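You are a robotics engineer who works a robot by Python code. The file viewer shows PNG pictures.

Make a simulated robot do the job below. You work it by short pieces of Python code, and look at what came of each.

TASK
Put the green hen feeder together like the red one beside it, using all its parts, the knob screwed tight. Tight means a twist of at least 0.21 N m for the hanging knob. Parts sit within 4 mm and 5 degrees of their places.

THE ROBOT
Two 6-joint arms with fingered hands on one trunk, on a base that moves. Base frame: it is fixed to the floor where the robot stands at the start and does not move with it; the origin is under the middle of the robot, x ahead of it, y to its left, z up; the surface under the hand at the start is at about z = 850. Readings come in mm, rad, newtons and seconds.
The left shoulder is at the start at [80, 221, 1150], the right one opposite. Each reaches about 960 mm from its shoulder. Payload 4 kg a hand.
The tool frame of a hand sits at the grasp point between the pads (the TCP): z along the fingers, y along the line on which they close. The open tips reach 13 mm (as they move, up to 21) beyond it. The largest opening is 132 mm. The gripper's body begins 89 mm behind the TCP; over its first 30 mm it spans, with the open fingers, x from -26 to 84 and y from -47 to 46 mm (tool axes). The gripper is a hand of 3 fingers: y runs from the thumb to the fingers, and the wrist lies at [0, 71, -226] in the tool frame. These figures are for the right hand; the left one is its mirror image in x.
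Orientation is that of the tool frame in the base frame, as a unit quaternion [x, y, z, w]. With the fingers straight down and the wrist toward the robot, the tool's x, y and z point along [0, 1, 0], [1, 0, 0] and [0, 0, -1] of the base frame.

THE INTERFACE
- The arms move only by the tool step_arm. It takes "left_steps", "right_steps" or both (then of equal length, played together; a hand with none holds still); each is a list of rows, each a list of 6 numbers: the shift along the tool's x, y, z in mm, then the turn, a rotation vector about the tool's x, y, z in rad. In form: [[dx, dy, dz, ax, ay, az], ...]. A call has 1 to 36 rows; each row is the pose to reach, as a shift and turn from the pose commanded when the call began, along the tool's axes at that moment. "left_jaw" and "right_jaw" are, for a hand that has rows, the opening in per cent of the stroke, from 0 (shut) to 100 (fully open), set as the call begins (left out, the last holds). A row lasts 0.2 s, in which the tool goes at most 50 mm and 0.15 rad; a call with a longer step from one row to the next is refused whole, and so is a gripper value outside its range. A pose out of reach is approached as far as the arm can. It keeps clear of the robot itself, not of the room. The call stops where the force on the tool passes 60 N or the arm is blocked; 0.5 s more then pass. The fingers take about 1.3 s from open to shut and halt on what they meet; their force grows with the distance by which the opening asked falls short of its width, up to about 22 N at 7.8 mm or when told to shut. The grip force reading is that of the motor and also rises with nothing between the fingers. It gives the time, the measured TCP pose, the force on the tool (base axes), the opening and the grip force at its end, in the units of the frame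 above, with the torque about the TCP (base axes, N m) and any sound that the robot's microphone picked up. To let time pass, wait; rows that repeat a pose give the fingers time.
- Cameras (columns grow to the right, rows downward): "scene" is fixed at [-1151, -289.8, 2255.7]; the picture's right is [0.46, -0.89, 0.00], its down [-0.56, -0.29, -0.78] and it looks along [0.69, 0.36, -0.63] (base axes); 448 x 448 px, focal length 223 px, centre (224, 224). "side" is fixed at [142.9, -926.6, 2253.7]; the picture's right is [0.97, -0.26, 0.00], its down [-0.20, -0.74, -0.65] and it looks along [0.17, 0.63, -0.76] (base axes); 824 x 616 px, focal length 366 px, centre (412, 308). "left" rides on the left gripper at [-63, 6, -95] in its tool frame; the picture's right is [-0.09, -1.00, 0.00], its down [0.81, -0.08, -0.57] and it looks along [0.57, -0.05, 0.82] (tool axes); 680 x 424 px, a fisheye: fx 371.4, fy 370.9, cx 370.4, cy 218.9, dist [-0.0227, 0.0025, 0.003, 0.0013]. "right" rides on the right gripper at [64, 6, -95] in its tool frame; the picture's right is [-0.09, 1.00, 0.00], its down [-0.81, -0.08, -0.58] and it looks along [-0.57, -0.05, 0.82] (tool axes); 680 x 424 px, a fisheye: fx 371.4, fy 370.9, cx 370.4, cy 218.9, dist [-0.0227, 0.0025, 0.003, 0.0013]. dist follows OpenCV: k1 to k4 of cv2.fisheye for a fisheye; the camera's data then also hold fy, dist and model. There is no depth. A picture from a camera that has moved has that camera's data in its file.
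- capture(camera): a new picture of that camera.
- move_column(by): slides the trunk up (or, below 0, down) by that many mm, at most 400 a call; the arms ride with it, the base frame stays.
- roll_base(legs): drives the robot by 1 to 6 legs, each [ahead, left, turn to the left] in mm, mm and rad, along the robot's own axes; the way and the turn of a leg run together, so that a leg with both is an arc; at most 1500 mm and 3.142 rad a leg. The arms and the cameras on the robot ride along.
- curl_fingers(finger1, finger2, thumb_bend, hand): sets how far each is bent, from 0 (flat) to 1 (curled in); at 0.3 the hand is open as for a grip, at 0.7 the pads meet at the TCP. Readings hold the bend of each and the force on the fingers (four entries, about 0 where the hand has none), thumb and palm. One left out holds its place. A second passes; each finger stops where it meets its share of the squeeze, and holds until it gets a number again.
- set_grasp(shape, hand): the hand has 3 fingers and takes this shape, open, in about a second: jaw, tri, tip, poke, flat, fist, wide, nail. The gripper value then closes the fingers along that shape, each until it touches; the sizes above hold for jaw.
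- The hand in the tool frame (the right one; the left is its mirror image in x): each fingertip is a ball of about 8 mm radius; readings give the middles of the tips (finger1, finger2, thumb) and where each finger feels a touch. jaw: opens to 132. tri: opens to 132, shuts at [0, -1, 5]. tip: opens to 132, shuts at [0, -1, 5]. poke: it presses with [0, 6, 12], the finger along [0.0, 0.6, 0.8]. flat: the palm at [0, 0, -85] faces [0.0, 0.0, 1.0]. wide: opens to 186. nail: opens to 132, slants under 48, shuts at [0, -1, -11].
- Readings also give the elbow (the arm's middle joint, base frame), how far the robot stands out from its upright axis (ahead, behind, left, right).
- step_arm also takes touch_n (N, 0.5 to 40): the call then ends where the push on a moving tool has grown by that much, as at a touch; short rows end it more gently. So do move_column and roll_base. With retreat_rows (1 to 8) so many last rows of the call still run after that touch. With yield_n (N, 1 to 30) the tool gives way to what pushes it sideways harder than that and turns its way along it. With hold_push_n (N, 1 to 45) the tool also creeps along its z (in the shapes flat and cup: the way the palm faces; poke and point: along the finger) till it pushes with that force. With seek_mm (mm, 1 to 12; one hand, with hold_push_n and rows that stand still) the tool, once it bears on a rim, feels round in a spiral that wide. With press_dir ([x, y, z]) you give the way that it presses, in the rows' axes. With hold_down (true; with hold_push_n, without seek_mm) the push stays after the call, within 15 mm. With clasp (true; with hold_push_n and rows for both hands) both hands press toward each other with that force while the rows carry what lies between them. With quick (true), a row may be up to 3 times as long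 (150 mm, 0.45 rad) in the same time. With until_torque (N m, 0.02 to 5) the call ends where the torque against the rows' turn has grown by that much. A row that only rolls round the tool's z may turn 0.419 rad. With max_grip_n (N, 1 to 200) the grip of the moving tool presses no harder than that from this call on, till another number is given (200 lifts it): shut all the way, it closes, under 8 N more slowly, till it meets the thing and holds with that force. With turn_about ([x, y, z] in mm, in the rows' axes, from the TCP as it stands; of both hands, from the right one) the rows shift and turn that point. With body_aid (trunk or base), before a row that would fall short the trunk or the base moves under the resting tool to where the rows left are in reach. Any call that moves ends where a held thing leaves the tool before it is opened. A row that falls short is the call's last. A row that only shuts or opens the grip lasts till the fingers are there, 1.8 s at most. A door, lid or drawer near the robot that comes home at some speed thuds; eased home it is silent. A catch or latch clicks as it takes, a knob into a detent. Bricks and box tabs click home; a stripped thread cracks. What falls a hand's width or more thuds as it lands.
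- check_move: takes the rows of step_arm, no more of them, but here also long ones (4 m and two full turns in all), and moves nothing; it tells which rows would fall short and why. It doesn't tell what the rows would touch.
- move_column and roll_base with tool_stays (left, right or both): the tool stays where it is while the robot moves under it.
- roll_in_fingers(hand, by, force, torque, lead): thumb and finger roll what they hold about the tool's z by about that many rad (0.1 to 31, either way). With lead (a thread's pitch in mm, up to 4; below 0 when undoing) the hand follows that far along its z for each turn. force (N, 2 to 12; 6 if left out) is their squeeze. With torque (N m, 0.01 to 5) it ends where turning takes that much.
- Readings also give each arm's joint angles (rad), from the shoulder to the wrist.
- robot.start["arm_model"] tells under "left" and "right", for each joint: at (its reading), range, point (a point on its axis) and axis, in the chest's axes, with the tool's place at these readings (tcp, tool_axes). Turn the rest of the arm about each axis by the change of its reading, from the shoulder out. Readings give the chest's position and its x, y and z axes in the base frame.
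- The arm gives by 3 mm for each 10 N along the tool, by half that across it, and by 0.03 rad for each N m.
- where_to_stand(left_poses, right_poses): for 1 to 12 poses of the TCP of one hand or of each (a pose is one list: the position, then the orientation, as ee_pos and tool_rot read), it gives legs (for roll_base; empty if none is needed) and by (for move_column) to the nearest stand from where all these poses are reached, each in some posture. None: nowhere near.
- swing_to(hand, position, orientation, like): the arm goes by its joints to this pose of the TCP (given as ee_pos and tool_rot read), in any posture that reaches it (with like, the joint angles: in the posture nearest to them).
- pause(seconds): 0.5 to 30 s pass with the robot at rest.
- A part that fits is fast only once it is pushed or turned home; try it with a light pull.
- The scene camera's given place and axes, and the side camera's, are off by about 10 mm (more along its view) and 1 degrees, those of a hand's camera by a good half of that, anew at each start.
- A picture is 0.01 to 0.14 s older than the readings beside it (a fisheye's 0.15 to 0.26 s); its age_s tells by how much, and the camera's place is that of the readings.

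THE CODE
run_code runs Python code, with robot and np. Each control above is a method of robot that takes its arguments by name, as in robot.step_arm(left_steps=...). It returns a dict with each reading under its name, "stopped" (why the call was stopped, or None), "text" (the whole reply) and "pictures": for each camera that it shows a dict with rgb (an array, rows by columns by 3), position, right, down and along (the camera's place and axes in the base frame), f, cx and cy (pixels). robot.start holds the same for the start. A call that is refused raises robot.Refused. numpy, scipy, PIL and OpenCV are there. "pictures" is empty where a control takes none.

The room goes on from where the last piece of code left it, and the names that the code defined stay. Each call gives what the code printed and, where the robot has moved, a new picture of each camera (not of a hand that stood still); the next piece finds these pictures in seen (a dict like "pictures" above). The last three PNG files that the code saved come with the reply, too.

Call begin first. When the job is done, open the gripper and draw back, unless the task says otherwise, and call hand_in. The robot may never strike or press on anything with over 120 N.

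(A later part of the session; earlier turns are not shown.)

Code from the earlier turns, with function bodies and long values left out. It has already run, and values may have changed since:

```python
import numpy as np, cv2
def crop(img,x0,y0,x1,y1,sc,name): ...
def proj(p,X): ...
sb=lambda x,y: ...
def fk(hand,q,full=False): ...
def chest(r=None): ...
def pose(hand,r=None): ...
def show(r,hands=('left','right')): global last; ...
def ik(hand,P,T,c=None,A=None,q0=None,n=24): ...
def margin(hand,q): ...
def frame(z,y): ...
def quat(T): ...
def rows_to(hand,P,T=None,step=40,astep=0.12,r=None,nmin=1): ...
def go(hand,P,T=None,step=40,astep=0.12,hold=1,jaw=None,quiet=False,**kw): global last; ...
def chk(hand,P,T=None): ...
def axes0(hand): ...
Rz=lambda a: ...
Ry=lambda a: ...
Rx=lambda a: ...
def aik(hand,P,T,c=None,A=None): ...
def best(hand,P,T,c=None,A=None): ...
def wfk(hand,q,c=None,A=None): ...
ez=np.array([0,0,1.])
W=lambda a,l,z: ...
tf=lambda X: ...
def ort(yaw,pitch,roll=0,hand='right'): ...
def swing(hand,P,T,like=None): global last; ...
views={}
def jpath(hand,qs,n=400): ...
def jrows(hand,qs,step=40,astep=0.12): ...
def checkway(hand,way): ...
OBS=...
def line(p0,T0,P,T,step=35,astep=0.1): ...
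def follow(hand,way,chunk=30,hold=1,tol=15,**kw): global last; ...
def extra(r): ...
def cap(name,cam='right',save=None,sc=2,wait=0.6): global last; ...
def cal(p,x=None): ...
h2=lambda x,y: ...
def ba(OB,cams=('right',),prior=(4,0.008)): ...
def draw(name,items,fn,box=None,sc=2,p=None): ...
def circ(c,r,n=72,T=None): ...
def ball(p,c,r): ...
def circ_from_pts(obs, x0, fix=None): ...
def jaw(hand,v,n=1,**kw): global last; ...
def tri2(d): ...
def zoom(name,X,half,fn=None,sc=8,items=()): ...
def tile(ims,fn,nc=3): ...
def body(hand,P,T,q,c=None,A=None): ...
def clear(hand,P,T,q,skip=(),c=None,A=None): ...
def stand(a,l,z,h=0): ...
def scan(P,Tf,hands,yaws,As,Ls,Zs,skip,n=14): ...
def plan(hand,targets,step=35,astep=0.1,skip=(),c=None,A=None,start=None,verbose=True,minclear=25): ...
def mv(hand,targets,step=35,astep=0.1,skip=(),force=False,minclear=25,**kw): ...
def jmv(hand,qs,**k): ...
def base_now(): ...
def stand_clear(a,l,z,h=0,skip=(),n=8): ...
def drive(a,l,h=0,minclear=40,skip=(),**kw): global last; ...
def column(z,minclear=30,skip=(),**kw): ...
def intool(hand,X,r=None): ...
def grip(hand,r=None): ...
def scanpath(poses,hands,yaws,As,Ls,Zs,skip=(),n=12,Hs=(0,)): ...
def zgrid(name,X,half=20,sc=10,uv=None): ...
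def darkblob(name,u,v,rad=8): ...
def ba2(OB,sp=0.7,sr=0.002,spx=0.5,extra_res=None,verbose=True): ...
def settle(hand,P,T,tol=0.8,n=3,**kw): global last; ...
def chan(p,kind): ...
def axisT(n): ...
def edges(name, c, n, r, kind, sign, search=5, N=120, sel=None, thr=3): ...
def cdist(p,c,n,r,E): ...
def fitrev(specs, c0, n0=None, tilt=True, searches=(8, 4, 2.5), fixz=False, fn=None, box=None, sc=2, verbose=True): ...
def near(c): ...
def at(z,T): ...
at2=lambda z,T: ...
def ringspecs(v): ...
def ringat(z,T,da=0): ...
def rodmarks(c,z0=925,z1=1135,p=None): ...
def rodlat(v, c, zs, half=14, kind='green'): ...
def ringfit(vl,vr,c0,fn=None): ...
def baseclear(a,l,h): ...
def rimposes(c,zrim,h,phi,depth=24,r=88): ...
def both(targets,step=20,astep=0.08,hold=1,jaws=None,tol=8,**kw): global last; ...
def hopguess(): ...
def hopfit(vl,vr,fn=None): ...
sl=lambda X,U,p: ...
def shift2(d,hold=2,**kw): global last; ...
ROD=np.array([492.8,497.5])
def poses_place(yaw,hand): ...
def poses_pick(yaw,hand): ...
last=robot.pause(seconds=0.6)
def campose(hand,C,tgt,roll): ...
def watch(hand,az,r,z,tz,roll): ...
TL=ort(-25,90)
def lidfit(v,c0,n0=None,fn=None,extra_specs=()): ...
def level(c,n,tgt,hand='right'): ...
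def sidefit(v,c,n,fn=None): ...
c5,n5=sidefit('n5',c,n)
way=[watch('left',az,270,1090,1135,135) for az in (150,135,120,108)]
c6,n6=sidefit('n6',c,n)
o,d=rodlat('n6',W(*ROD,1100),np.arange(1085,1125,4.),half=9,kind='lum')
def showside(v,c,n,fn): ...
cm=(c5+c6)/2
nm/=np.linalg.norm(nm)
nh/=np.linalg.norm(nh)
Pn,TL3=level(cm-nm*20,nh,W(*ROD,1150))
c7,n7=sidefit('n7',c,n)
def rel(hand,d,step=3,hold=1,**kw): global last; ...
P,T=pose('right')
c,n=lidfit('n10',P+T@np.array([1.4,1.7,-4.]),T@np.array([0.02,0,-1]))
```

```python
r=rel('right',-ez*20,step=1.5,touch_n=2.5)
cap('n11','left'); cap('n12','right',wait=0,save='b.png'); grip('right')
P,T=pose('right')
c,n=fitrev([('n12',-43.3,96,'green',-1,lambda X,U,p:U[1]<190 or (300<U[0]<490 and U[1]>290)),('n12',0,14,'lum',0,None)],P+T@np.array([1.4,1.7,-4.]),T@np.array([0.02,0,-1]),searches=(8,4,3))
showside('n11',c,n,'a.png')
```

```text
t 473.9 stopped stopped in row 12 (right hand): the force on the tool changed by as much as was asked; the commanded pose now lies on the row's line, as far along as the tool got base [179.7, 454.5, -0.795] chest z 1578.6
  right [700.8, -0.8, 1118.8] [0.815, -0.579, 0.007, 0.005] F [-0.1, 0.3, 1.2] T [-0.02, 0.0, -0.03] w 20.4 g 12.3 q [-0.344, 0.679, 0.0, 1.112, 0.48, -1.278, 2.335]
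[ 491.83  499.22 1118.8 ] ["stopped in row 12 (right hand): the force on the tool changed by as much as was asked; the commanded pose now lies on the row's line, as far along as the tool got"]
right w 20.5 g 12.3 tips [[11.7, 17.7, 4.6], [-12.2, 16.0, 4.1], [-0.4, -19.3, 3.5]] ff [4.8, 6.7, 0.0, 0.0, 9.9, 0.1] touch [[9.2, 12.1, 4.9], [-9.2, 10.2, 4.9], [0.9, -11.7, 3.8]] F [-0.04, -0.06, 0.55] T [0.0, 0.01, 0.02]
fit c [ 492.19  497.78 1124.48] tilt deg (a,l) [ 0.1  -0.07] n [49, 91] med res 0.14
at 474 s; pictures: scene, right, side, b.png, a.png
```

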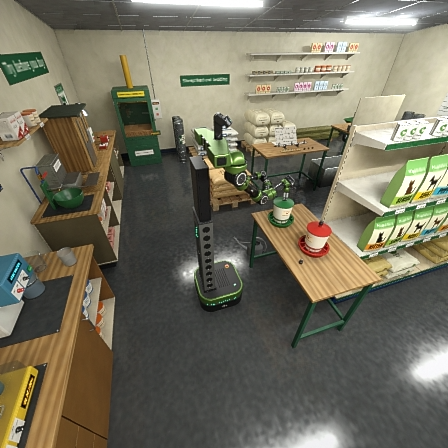

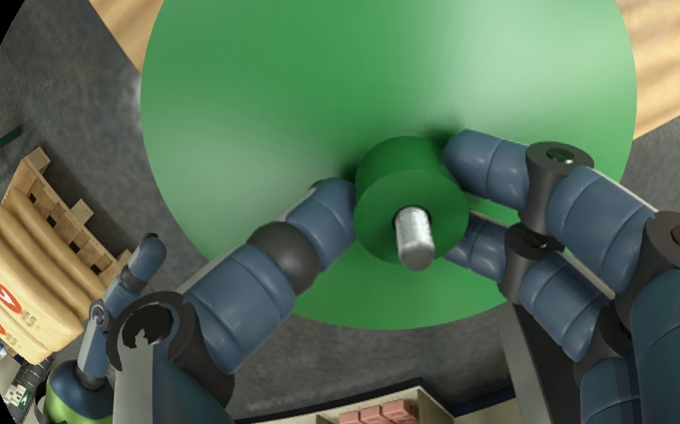

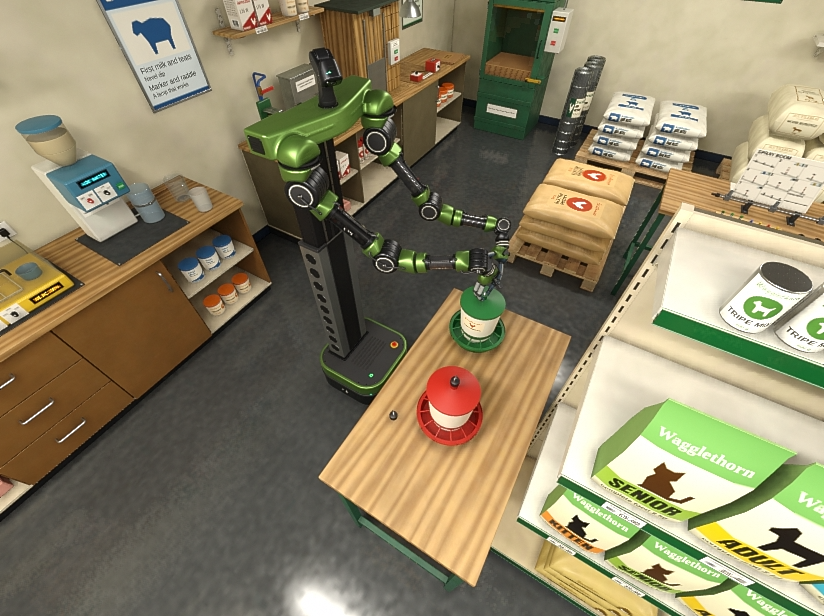

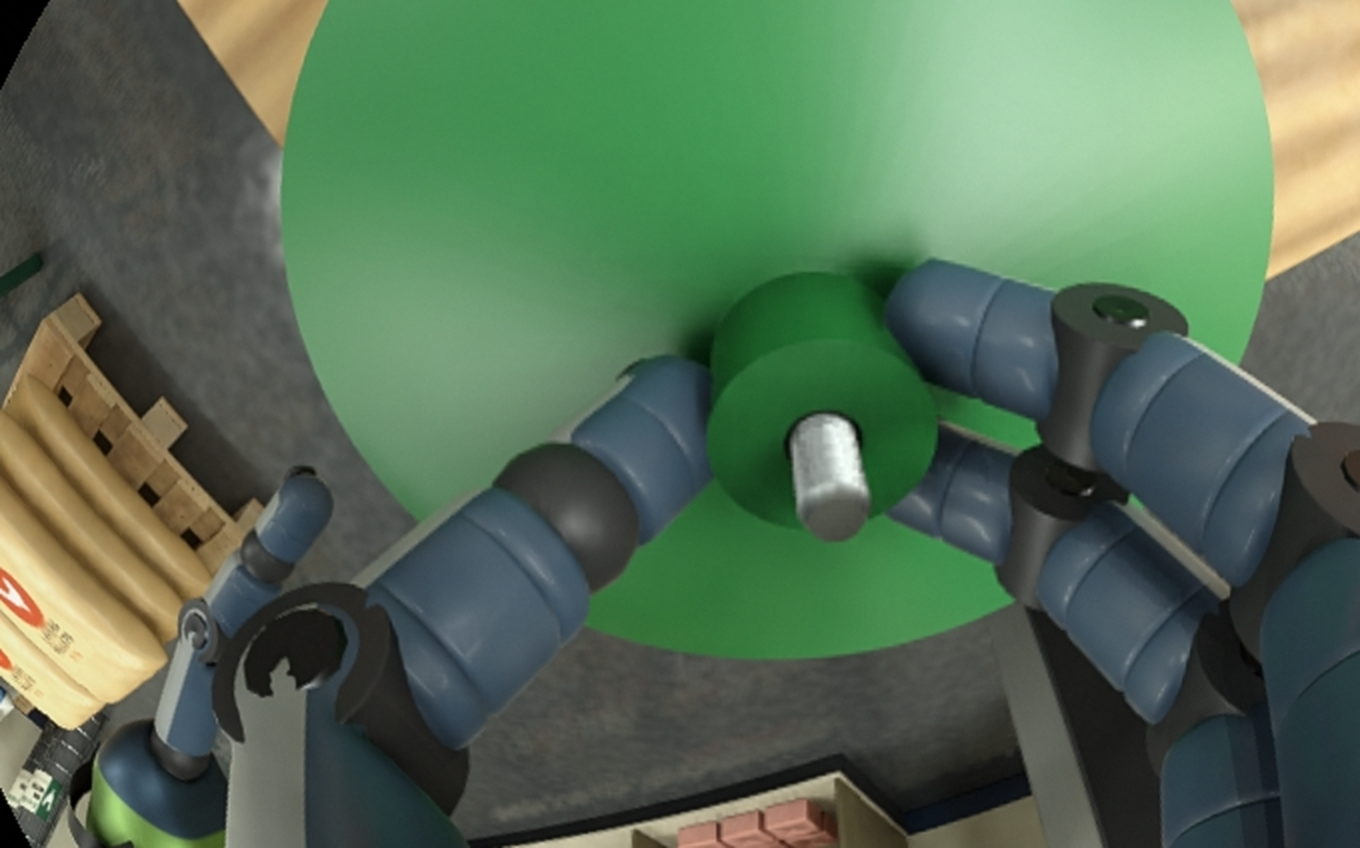

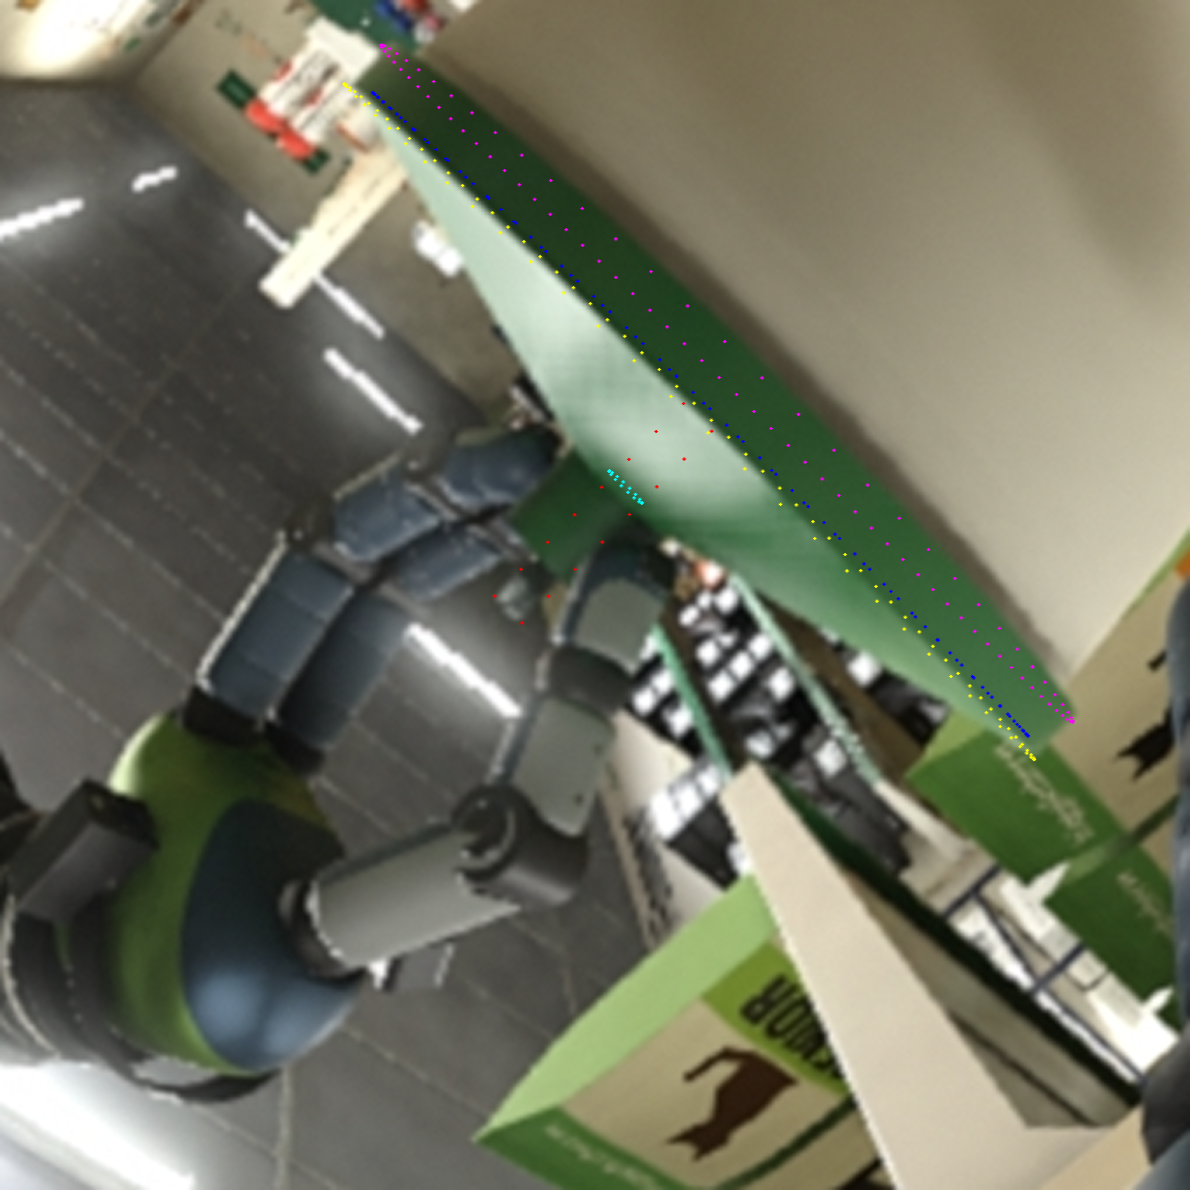

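```python
jaw('right',45,n=2)
cap('o1','right'); 
rel('right',ez*60,step=10)
cap('o2','right',save='b.png'); cap('o3','left',wait=0)
OBS.pop('heldlid'); OBS['green']=(492.6,497.6,97,850,1105); OBS['rod']=(492.6,497.6,14,850,1140)
c,n=fitrev([('o2',-43.3,96,'green',-1,lambda X,U,p:U[1]<120 or (320<U[0]<480)),('o2',0,14,'lum',0,None)],W(*ROD,1124),searches=(8,4,3),fn='a.png')
```

```text
right jaw 45 w 58.6 g 0.0 tips [[12.0, 36.9, 4.8], [-11.3, 37.0, 4.6], [0.1, -37.8, 4.0]] ff [0.0, 0.0, 0.1, 0.0, 0.0, 0.0] bend [0.52, 0.53, 0.52] F [0.1, 0.6, 0.4] ["right joints allow a turn about the tool's z of: [0.524, -1.047]"]
t 478.3 stopped None base [179.7, 454.5, -0.795] chest z 1578.6
  right [698.8, -1.5, 1180.0] [0.815, -0.579, 0.007, 0.005] F [0.3, 0.9, -0.5] T [0.0, 0.0, 0.02] w 58.5 g 0.1 q [-0.344, 0.712, 0.0, 1.229, 0.464, -1.41, 2.403]
[ 490.93  497.31 1180.  ] []
fit c [ 491.85  499.25 1124.83] tilt deg (a,l) [ 0.28 -0.08] n [45, 64] med res 0.11
at 479 s; pictures: scene, right, side, b.png, a.png
```

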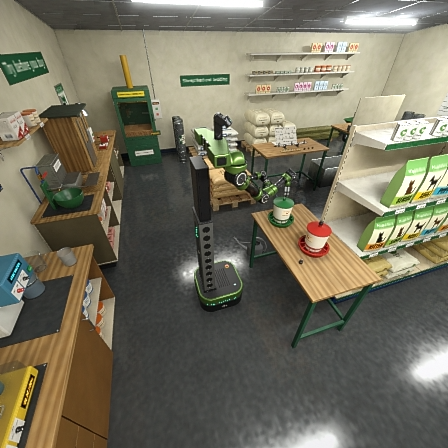

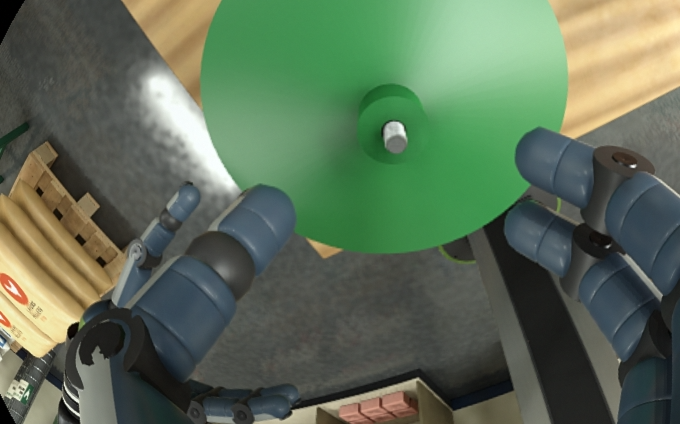

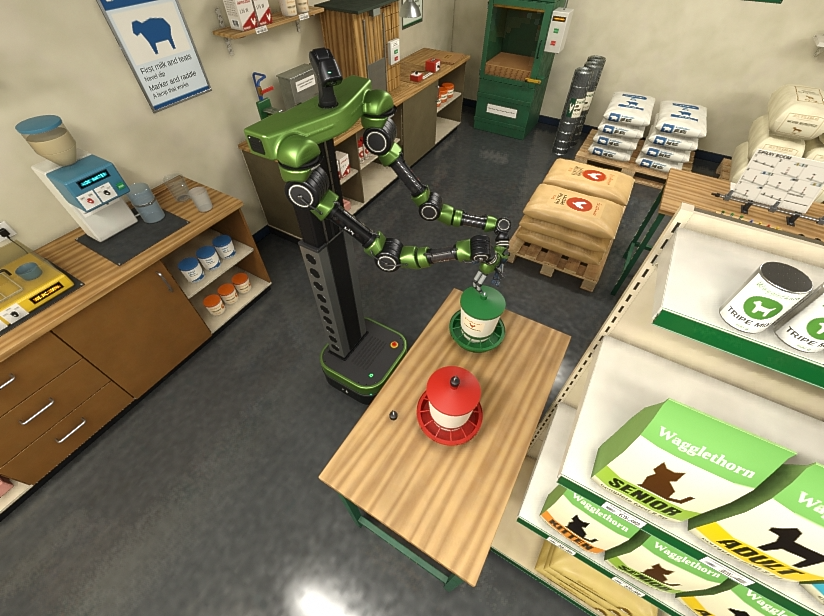

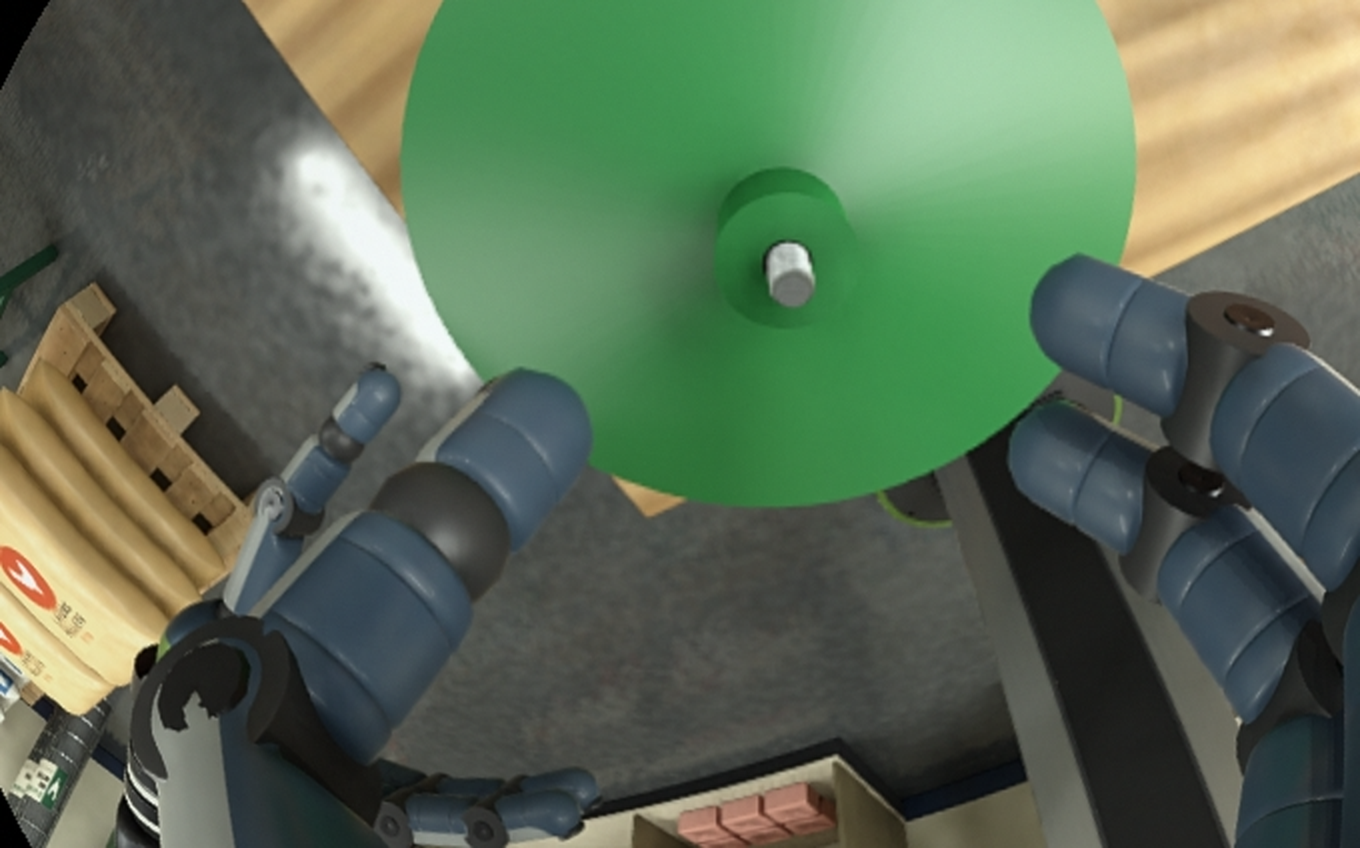

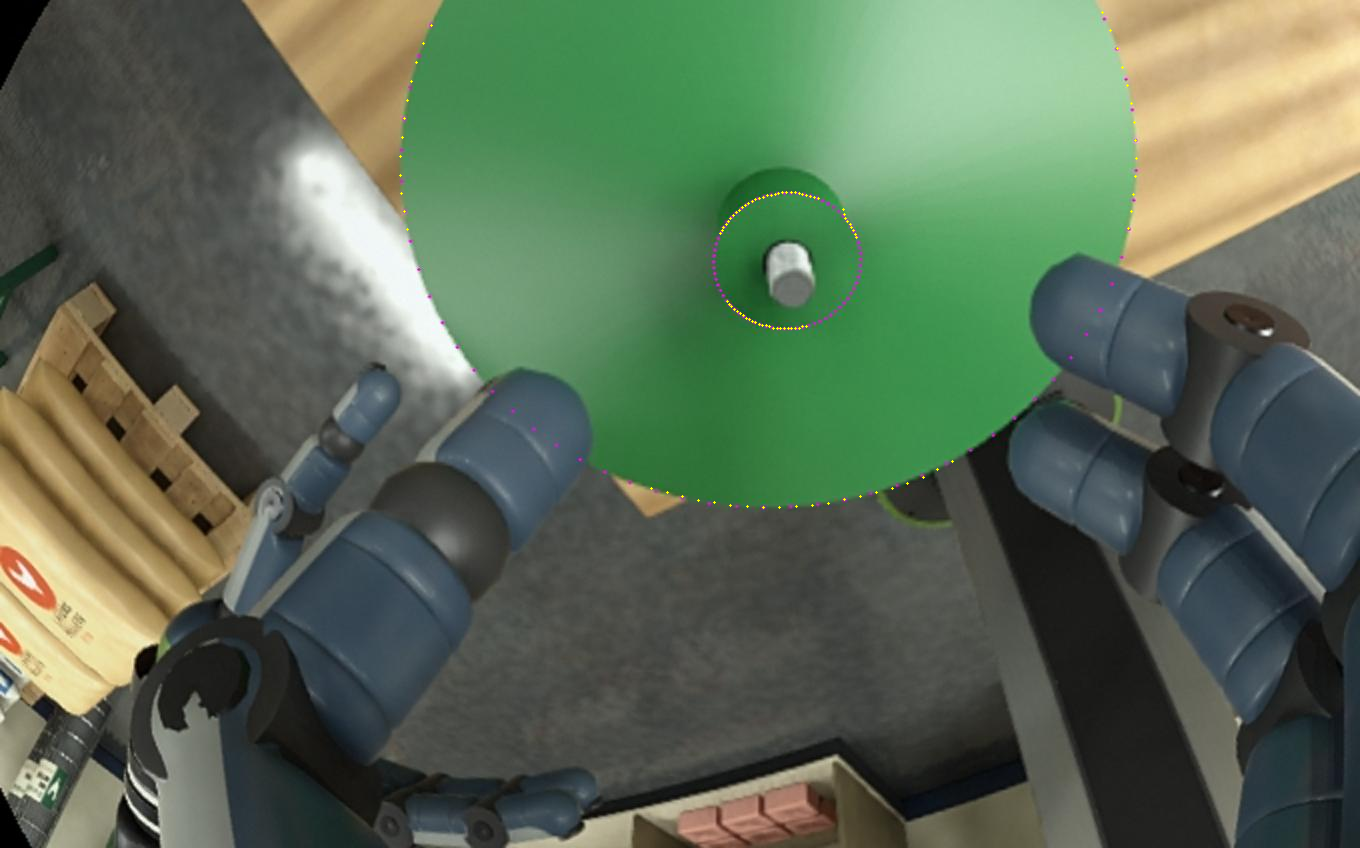

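```python
KN=np.array([380,-50.])
def poses_knob(yaw,hand):
    T=ort(yaw,90,0,hand); return [(W(*KN,1000),T),(W(*KN,862),T)]
scanpath(poses_knob,['right'],range(-90,31,15),[-300,-250,-200,-150,-100],[0,100,200,300,450],[1300,1400,1500,1580],skip=('knob',),n=24)
c,A=chest()
for yaw in (-90,-75,-60,-45,-30): print(yaw,[best('right',P,T,c,A) for P,T in poses_knob(yaw,'right')])
crop(views['v6']['rgb'],400,270,500,380,8,'a.png'); crop(views['v7']['rgb'],210,275,310,375,8,'b.png')
```

```text
0.71 right yaw -60 stand -150 300 1580 0 (71, 'palm', 'redpan') [ 0.4   0.11  0.    1.6   0.56 -1.29  2.18] [ 0.4   0.18  0.    1.1   0.69 -0.94  1.9 ]
0.71 right yaw -30 stand -150 0 1580 0 (62, 'cam', 'redpan') [-0.26  0.13  0.    1.58  0.51 -1.22  2.3 ] [-0.26  0.21  0.    1.07  0.65 -0.86  2.02]
0.69 right yaw -75 stand -100 450 1580 0 (71, 'palm', 'redpan') [ 0.72  0.18  0.    1.53  0.59 -1.31  2.12] [ 0.72  0.26  0.    1.    0.72 -0.96  1.82]
0.68 right yaw -45 stand -150 200 1580 0 (71, 'palm', 'redpan') [ 0.19  0.08  0.    1.65  0.58 -1.33  2.14] [ 0.19  0.14  0.    1.16  0.7  -0.99  1.86]
0.64 right yaw -15 stand -150 0 1580 0 (50, 'cam', 'redpan') [-0.23  0.17  0.    1.53  0.62 -1.37  2.04] [-0.23  0.26  0.    1.    0.73 -1.02  1.74]
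0.62 right yaw -90 stand -100 450 1580 0 (73, 'palm', 'redpan') [ 0.7   0.14  0.    1.57  0.47 -1.18  2.38] [ 0.7   0.21  0.    1.06  0.61 -0.8   2.12]
0.49 right yaw 0 stand -150 0 1580 0 (41, 'cam', 'redpan') [-0.22  0.22  0.    1.46  0.68 -1.52  1.81] [-0.22  0.32  0.    0.91  0.75 -1.17  1.51]
0.33 right yaw 15 stand -150 0 1580 0 (35, 'cam', 'redpan') [-0.22  0.27  0.    1.39  0.7  -1.67  1.6 ] [-0.22  0.39  0.    0.8   0.73 -1.31  1.29]
0.19 right yaw 30 stand -150 0 1580 0 (33, 'cam', 'redpan') [-0.22  0.33  0.    1.32  0.69 -1.82  1.38] [-0.22  0.48  0.    0.66  0.67 -1.42  1.07]
-90 [(array([ 0.58,  0.36,  0.  ,  1.28,  0.42, -1.06,  2.46]), 0.5400175341005418), (array([ 0.58,  0.52,  0.  ,  0.59,  0.68, -0.6 ,  2.09]), 0.5529061459690292)]
-75 [(array([ 0.61,  0.39,  0.  ,  1.22,  0.57, -1.18,  2.17]), 0.8278594383609792), (array([ 0.61,  0.62,  0.  ,  0.42,  0.84, -0.72,  1.71]), 0.382779419683298)]
-60 [(array([ 0.63,  0.44,  0.  ,  1.15,  0.66, -1.32,  1.91]), 0.6890401917001159), (None, -9)]
-45 [(array([ 0.64,  0.5 ,  0.  ,  1.05,  0.7 , -1.46,  1.67]), 0.5465915223066493), (None, -9)]
-30 [(array([ 0.64,  0.57,  0.  ,  0.94,  0.7 , -1.59,  1.44]), 0.4122828480521241), (None, -9)]
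at 479 s; pictures: a.png, b.png
```

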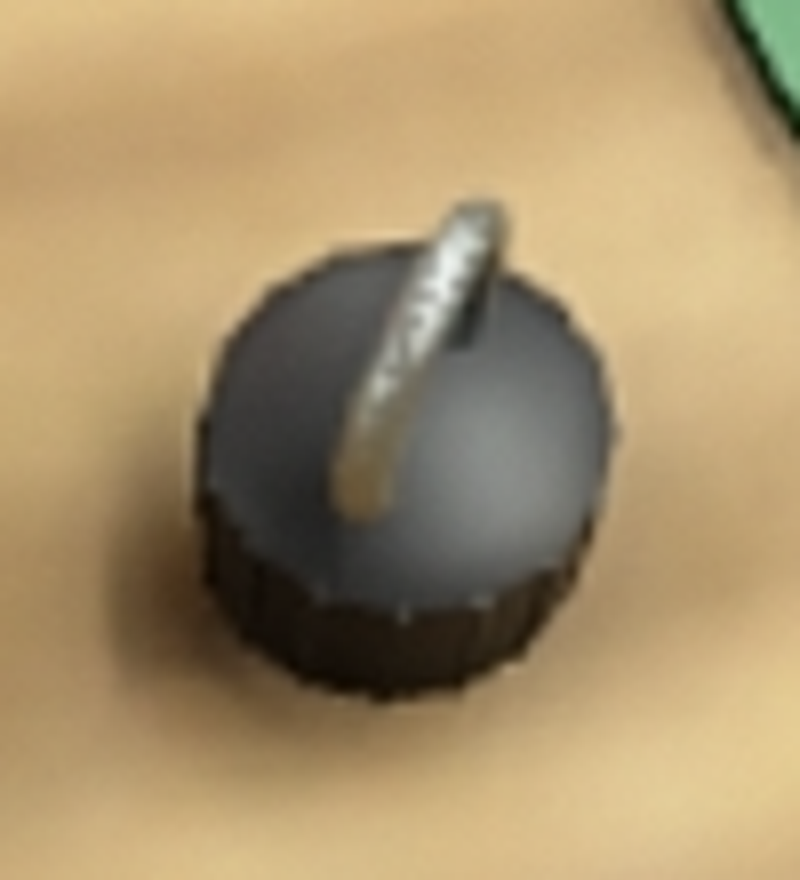

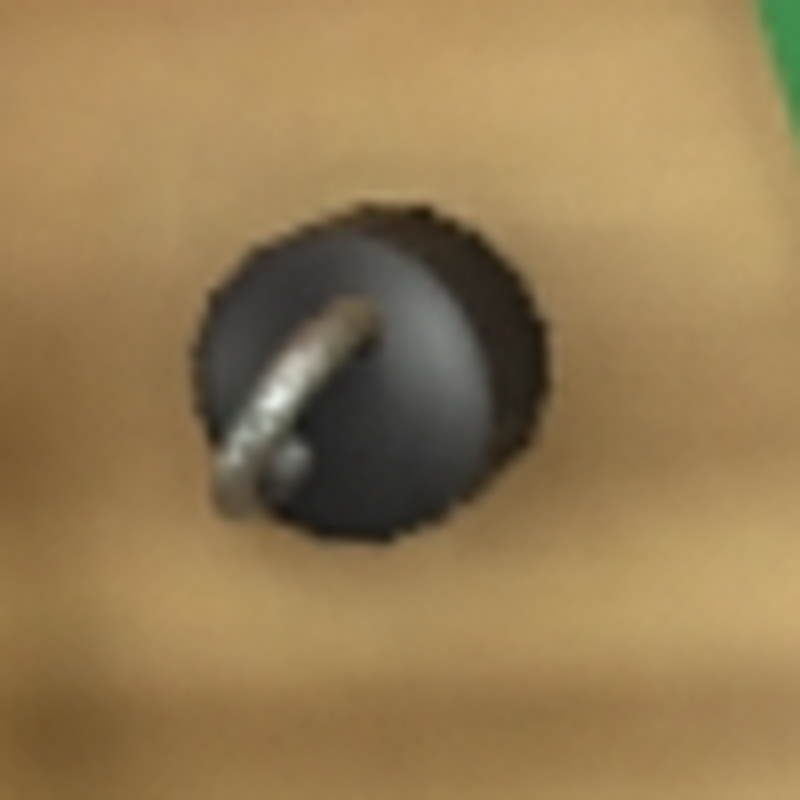

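```python
P,T=pose('left'); out=W(np.cos(np.radians(115)),np.sin(np.radians(115)),0)
mv('left',[(P+out*80,T)],minclear=40)
QL2=np.array([0.7,-0.1,0,2.0,0.3,-1.0,-1.6])
print(tf(wfk('left',QL2)[0]))
jmv('left',[QL2],minclear=60)
mv('right',[(W(*ROD,1240),TL),(W(380,330,1240),ort(-45,90))],minclear=40)
drive(-180,250,0,minclear=60)
TK=ort(-55,90)
plan('right',[(W(370,-50,1240),TK),(W(*KN,1000),TK),(W(*KN,864),TK)],skip=('knob',))
```

```text
plan left n 3 ok True margin 0.24 jump 0.05 clear (159, 'palm', 'green') q [ 0.48  0.54  0.    0.95  0.92 -1.46 -2.77]
t 480.1 stopped None base [179.7, 454.5, -0.795] chest z 1578.7
  left [800.1, 212.4, 1104.1] [-0.505, 0.612, 0.017, -0.608] F [0.7, -0.3, 0.2] T [0.02, -0.03, 0.02] w 131.7 g 0.0 q [0.478, 0.517, 0.0, 0.983, 0.923, -1.477, -2.752]
[ 350.94  883.71 1171.83]
jmv n 14 clear (221, 'palm', 'green') min tcp z 1086 end [ 350.94  883.71 1171.83]
t 483.3 stopped None base [179.7, 454.5, -0.795] chest z 1579.9
  left [874.1, 370.7, 1174.0] [0.78, -0.181, 0.389, 0.456] F [0.7, 1.1, -0.2] T [-0.01, 0.0, -0.01] w 131.7 g 0.1 q [0.705, -0.106, 0.0, 2.011, 0.305, -1.0, -1.607]
plan right n 8 ok True margin 0.25 jump 0.15 clear (143, 'cam', 'rod') q [-0.11  0.4   0.    1.96  0.42 -1.75  2.68]
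t 485.6 stopped None base [179.7, 454.5, -0.795] chest z 1579.9
  right [503.1, -39.2, 1240.2] [-0.704, 0.71, 0.0, 0.001] F [0.8, 0.6, -0.2] T [0.03, -0.01, 0.03] w 58.5 g 0.1 q [-0.11, 0.403, 0.0, 1.965, 0.422, -1.768, 2.683]
{'left': ((178, 'cam', 'green'), array([ 365.,  680., 1178.])), 'right': ((175, 'cam', 'redknob'), array([ 393.,  128., 1244.]))}
t 488.0 stopped None base [58.3, 307.8, -0.789] chest z 1579.4
  left [749.2, 218.4, 1172.4] [0.78, -0.18, 0.387, 0.458] F [0.1, -0.3, 0.7] T [0.0, -0.02, 0.0] w 131.7 g 0.0 q [0.705, -0.105, 0.0, 2.009, 0.309, -1.002, -1.606]
  right [377.7, -189.3, 1240.5] [-0.704, 0.71, 0.0, 0.001] F [-0.8, 0.1, 0.5] T [0.01, 0.0, 0.01] w 58.5 g 0.1 q [-0.11, 0.403, 0.0, 1.965, 0.422, -1.768, 2.683]
(array([-178.64,  257.34]), 0.0050000000000000044) []
plan right n 17 ok True margin 0.15 jump 0.16 clear (72, 'palm', 'redpan') q [ 0.29  0.23  0.    1.05  0.69 -0.92  1.91]
at 488 s; pictures: scene, right, left, side
```

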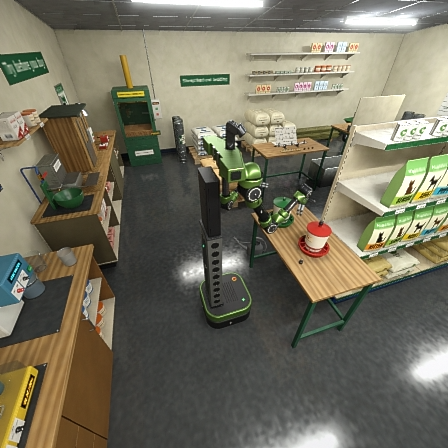

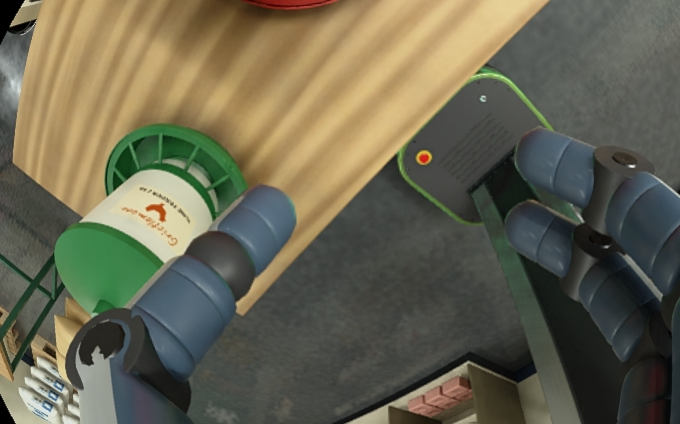

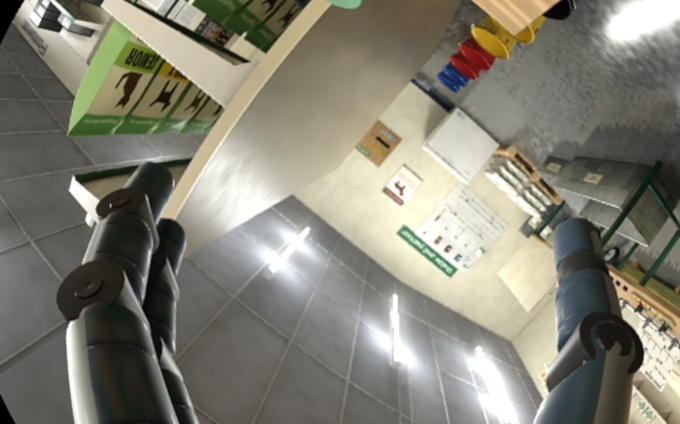

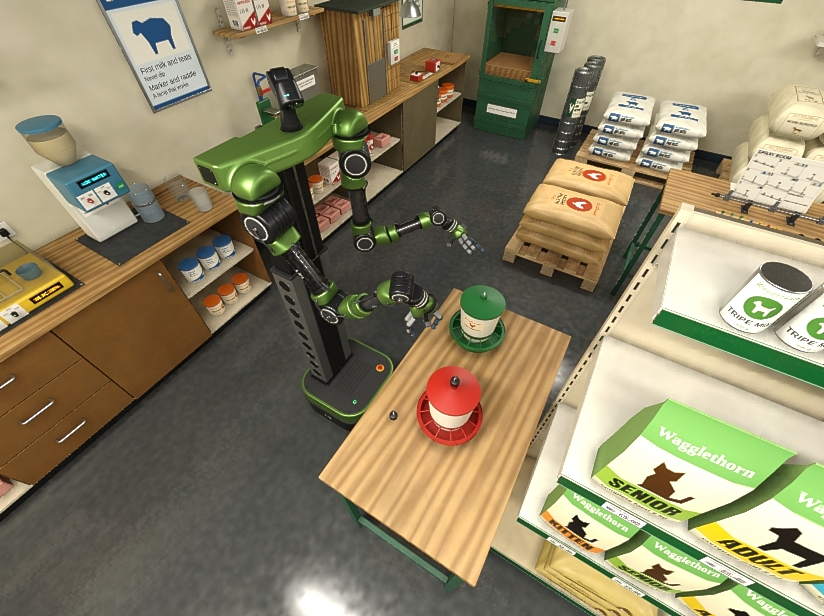

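```python
mv('right',[(W(340,-50,1150),TK)],skip=('knob',),minclear=60)
r=robot.set_grasp(shape='tip',hand='right'); last=r; grip('right')
jaw('right',48,n=2)
mv('right',[(W(*KN,1000),TK)],skip=('knob',),minclear=50)
cap('p1')
mv('right',[(W(*KN,925),TK)],skip=('knob',),minclear=50)
cap('p2')
for n_ in('p1','p2'):
    draw(n_,[(circ(W(*KN,868),16,36),(255,0,255)),(circ(W(*KN,850),16,36),(255,255,0))],n_+'.png',box=(280,20,520,260),sc=4)
```

```text
plan right n 7 ok True margin 0.26 jump 0.07 clear (161, 'cam', 'redknob') q [ 0.32  0.16  0.    2.01  0.55 -1.68  2.41]
t 490.5 stopped None base [58.3, 307.9, -0.789] chest z 1579.8
  right [201.0, -279.1, 1151.3] [-0.641, 0.768, -0.001, 0.001] F [-0.3, -0.2, 0.7] T [0.03, -0.02, -0.01] w 58.5 g 0.0 q [0.328, 0.154, 0.0, 2.021, 0.552, -1.689, 2.405]
right w 131.2 g 0.0 tips [[12.0, 72.3, 5.9], [-12.0, 71.8, 6.6], [-0.5, -73.7, 4.6]] ff [0.0, 0.1, 0.1, 0.0, 0.0, 0.0] touch None F [0.1, 0.2, 0.2] T [0.01, 0.0, 0.01]
right jaw 48 w 62.8 g 0.0 tips [[11.7, 39.6, 4.7], [-12.0, 38.5, 5.6], [0.6, -41.1, 4.5]] ff [0.0, 0.0, 0.0, 0.0, 0.1, 0.1] bend [0.51, 0.51, 0.51] F [-0.2, 0.8, 0.1] ["right joints allow a turn about the tool's z of: [0.524, -0.524]"]
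plan right n 5 ok True margin 0.41 jump 0.11 clear (74, 'palm', 'red') q [ 0.29  0.15  0.    1.56  0.56 -1.27  2.2 ]
t 494.9 stopped None base [58.3, 307.9, -0.789] chest z 1578.6
  right [232.0, -305.8, 999.8] [-0.637, 0.771, 0.001, 0.001] F [0.3, -0.6, -0.3] T [0.01, 0.02, 0.0] w 63.5 g 0.1 q [0.29, 0.147, 0.0, 1.569, 0.552, -1.279, 2.208]
plan right n 3 ok True margin 0.80 jump 0.09 clear (73, 'palm', 'red') q [ 0.29  0.17  0.    1.32  0.61 -1.09  2.06]
t 496.7 stopped None base [58.3, 307.9, -0.789] chest z 1578.6
  right [230.1, -305.4, 926.2] [-0.641, 0.767, 0.001, 0.0] F [0.8, -0.1, 0.1] T [0.0, 0.02, 0.0] w 63.5 g 0.1 q [0.297, 0.164, 0.0, 1.332, 0.604, -1.105, 2.063]
at 497 s; pictures: scene, right, side, p1.png, p2.png
```

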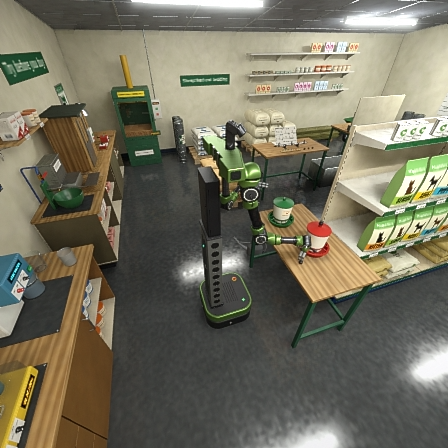

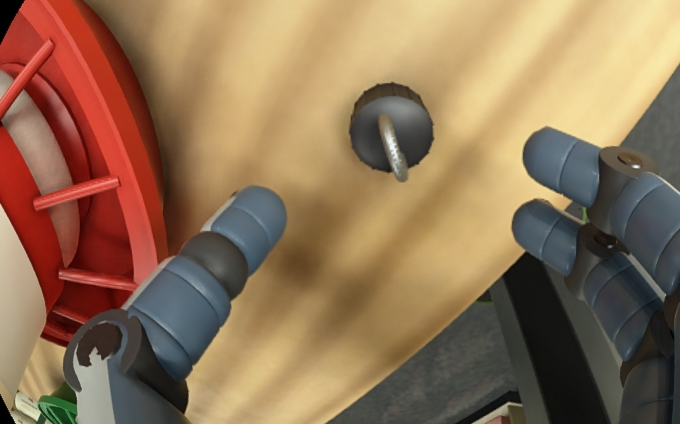

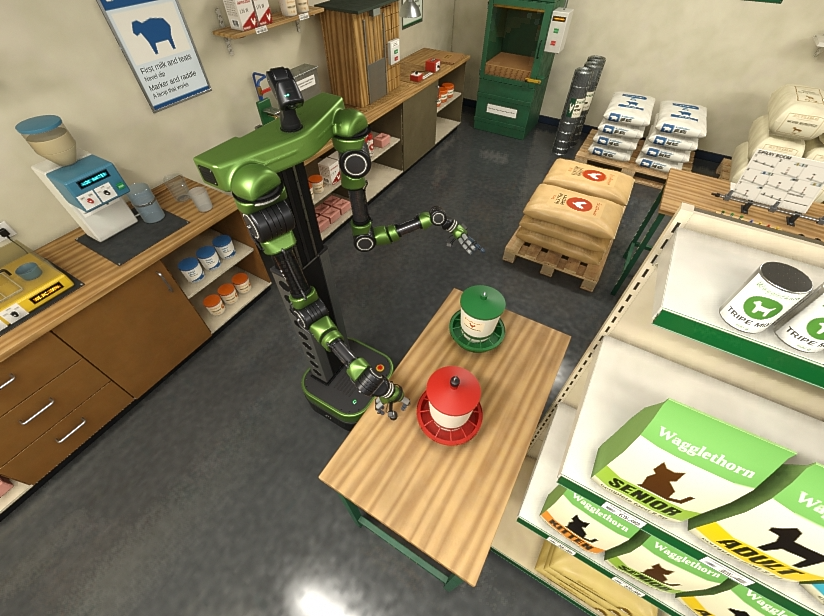

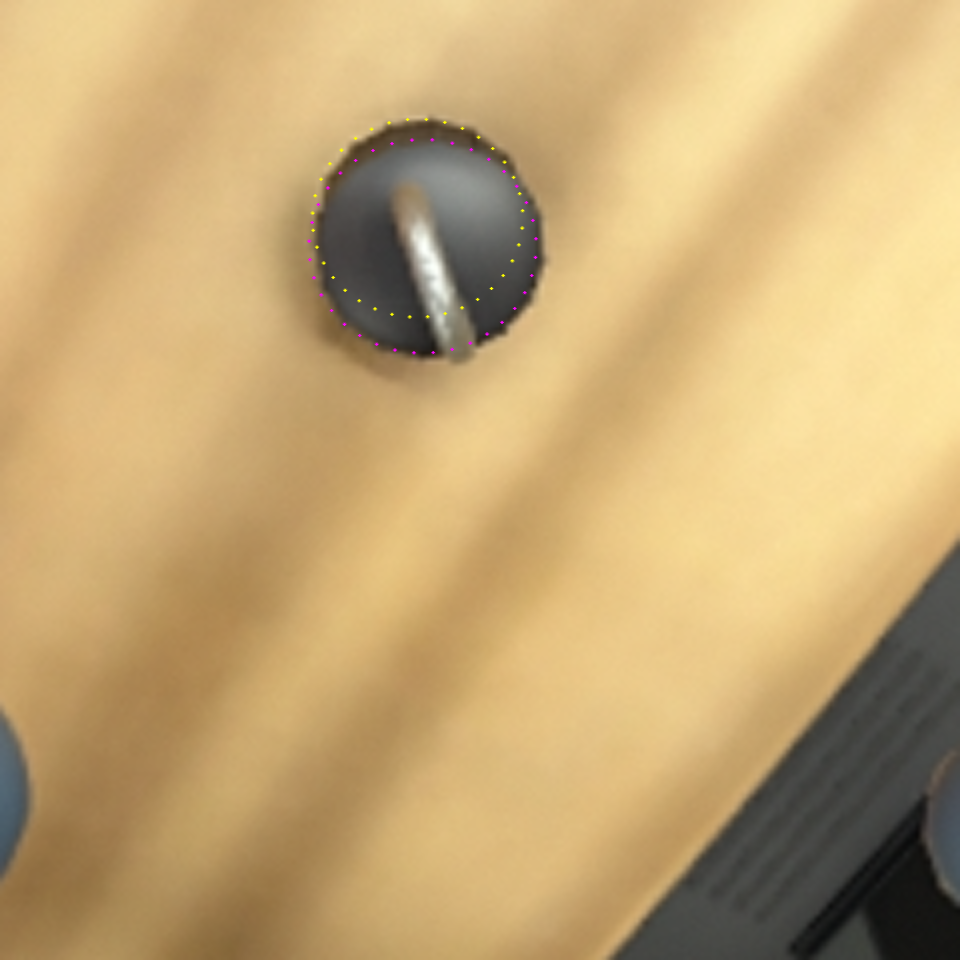

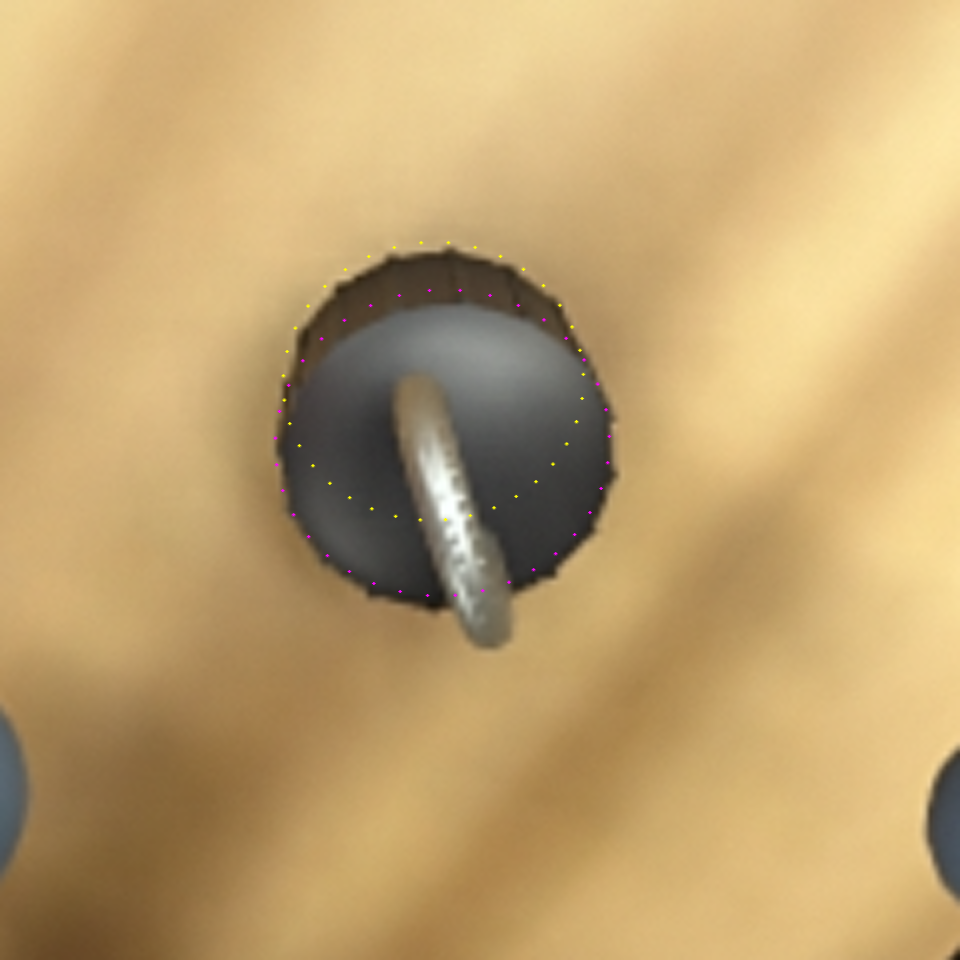

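```python
def knobfit(v,c0,n0=None,hb=20,fn=None,tilt=False,fixz=True,box=None):
    p=cal(views[v]); Ub=proj(p,np.array([c0]))[0]; Ut=proj(p,np.array([c0+(ez if n0 is None else n0)*hb]))[0]; d=(Ut-Ub)/np.linalg.norm(Ut-Ub)
    return fitrev([(v,0,16,'lum',1,lambda X,U,p:(U-Ub)@d<-5),(v,hb,16,'lum',1,lambda X,U,p:(U-Ut)@d>-3 and abs(np.cross(d,U-Ut))>14)],c0,n0,tilt=tilt,fixz=fixz,searches=(6,3),fn=fn)
k1_,_=knobfit('p1',W(*KN,850)); kc,_=knobfit('p2',W(*KN,850))
print(intool('right',kc))
Pg=kc-TK@np.array([0,1.0,0]); Pg[2]=866.5
mv('right',[(Pg+ez*25,TK),(Pg,TK)],step=10,skip=('knob',),minclear=10,touch_n=4)
cap('p3')
kc3,_=knobfit('p3',kc,fn='a.png'); print(intool('right',kc3),tf(pose('right')[0])); grip('right')
```

```text
fit c [379.07 -50.32 850.  ] tilt deg (a,l) [0. 0.] n [51, 45] med res 0.21
fit c [379.17 -49.47 850.  ] tilt deg (a,l) [0. 0.] n [52, 53] med res 0.55
[-0.28 -0.47 76.2 ]
plan right n 7 ok True margin 0.93 jump 0.04 clear (73, 'palm', 'red') q [ 0.29  0.22  0.    1.07  0.68 -0.93  1.93]
t 500.1 stopped None base [58.3, 307.9, -0.789] chest z 1578.6
  right [230.1, -305.7, 866.6] [-0.641, 0.768, 0.001, 0.0] F [0.2, 0.2, -0.2] T [-0.02, -0.01, 0.0] w 63.5 g 0.0 q [0.295, 0.218, 0.0, 1.084, 0.675, -0.946, 1.929]
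fit c [380.28 -49.37 850.  ] tilt deg (a,l) [0. 0.] n [57, 50] med res 1.08
[ 0.16 -1.54 16.5 ] [378.96 -50.13 866.5 ]
right w 63.5 g 0.1 tips [[11.7, 39.6, 4.7], [-12.0, 38.7, 5.3], [0.6, -41.1, 4.5]] ff [0.0, 0.0, 0.0, 0.0, 0.1, 0.0] touch None F [-0.12, -0.37, 0.14] T [0.0, -0.03, 0.01]
at 501 s; pictures: scene, right, side, a.png
```

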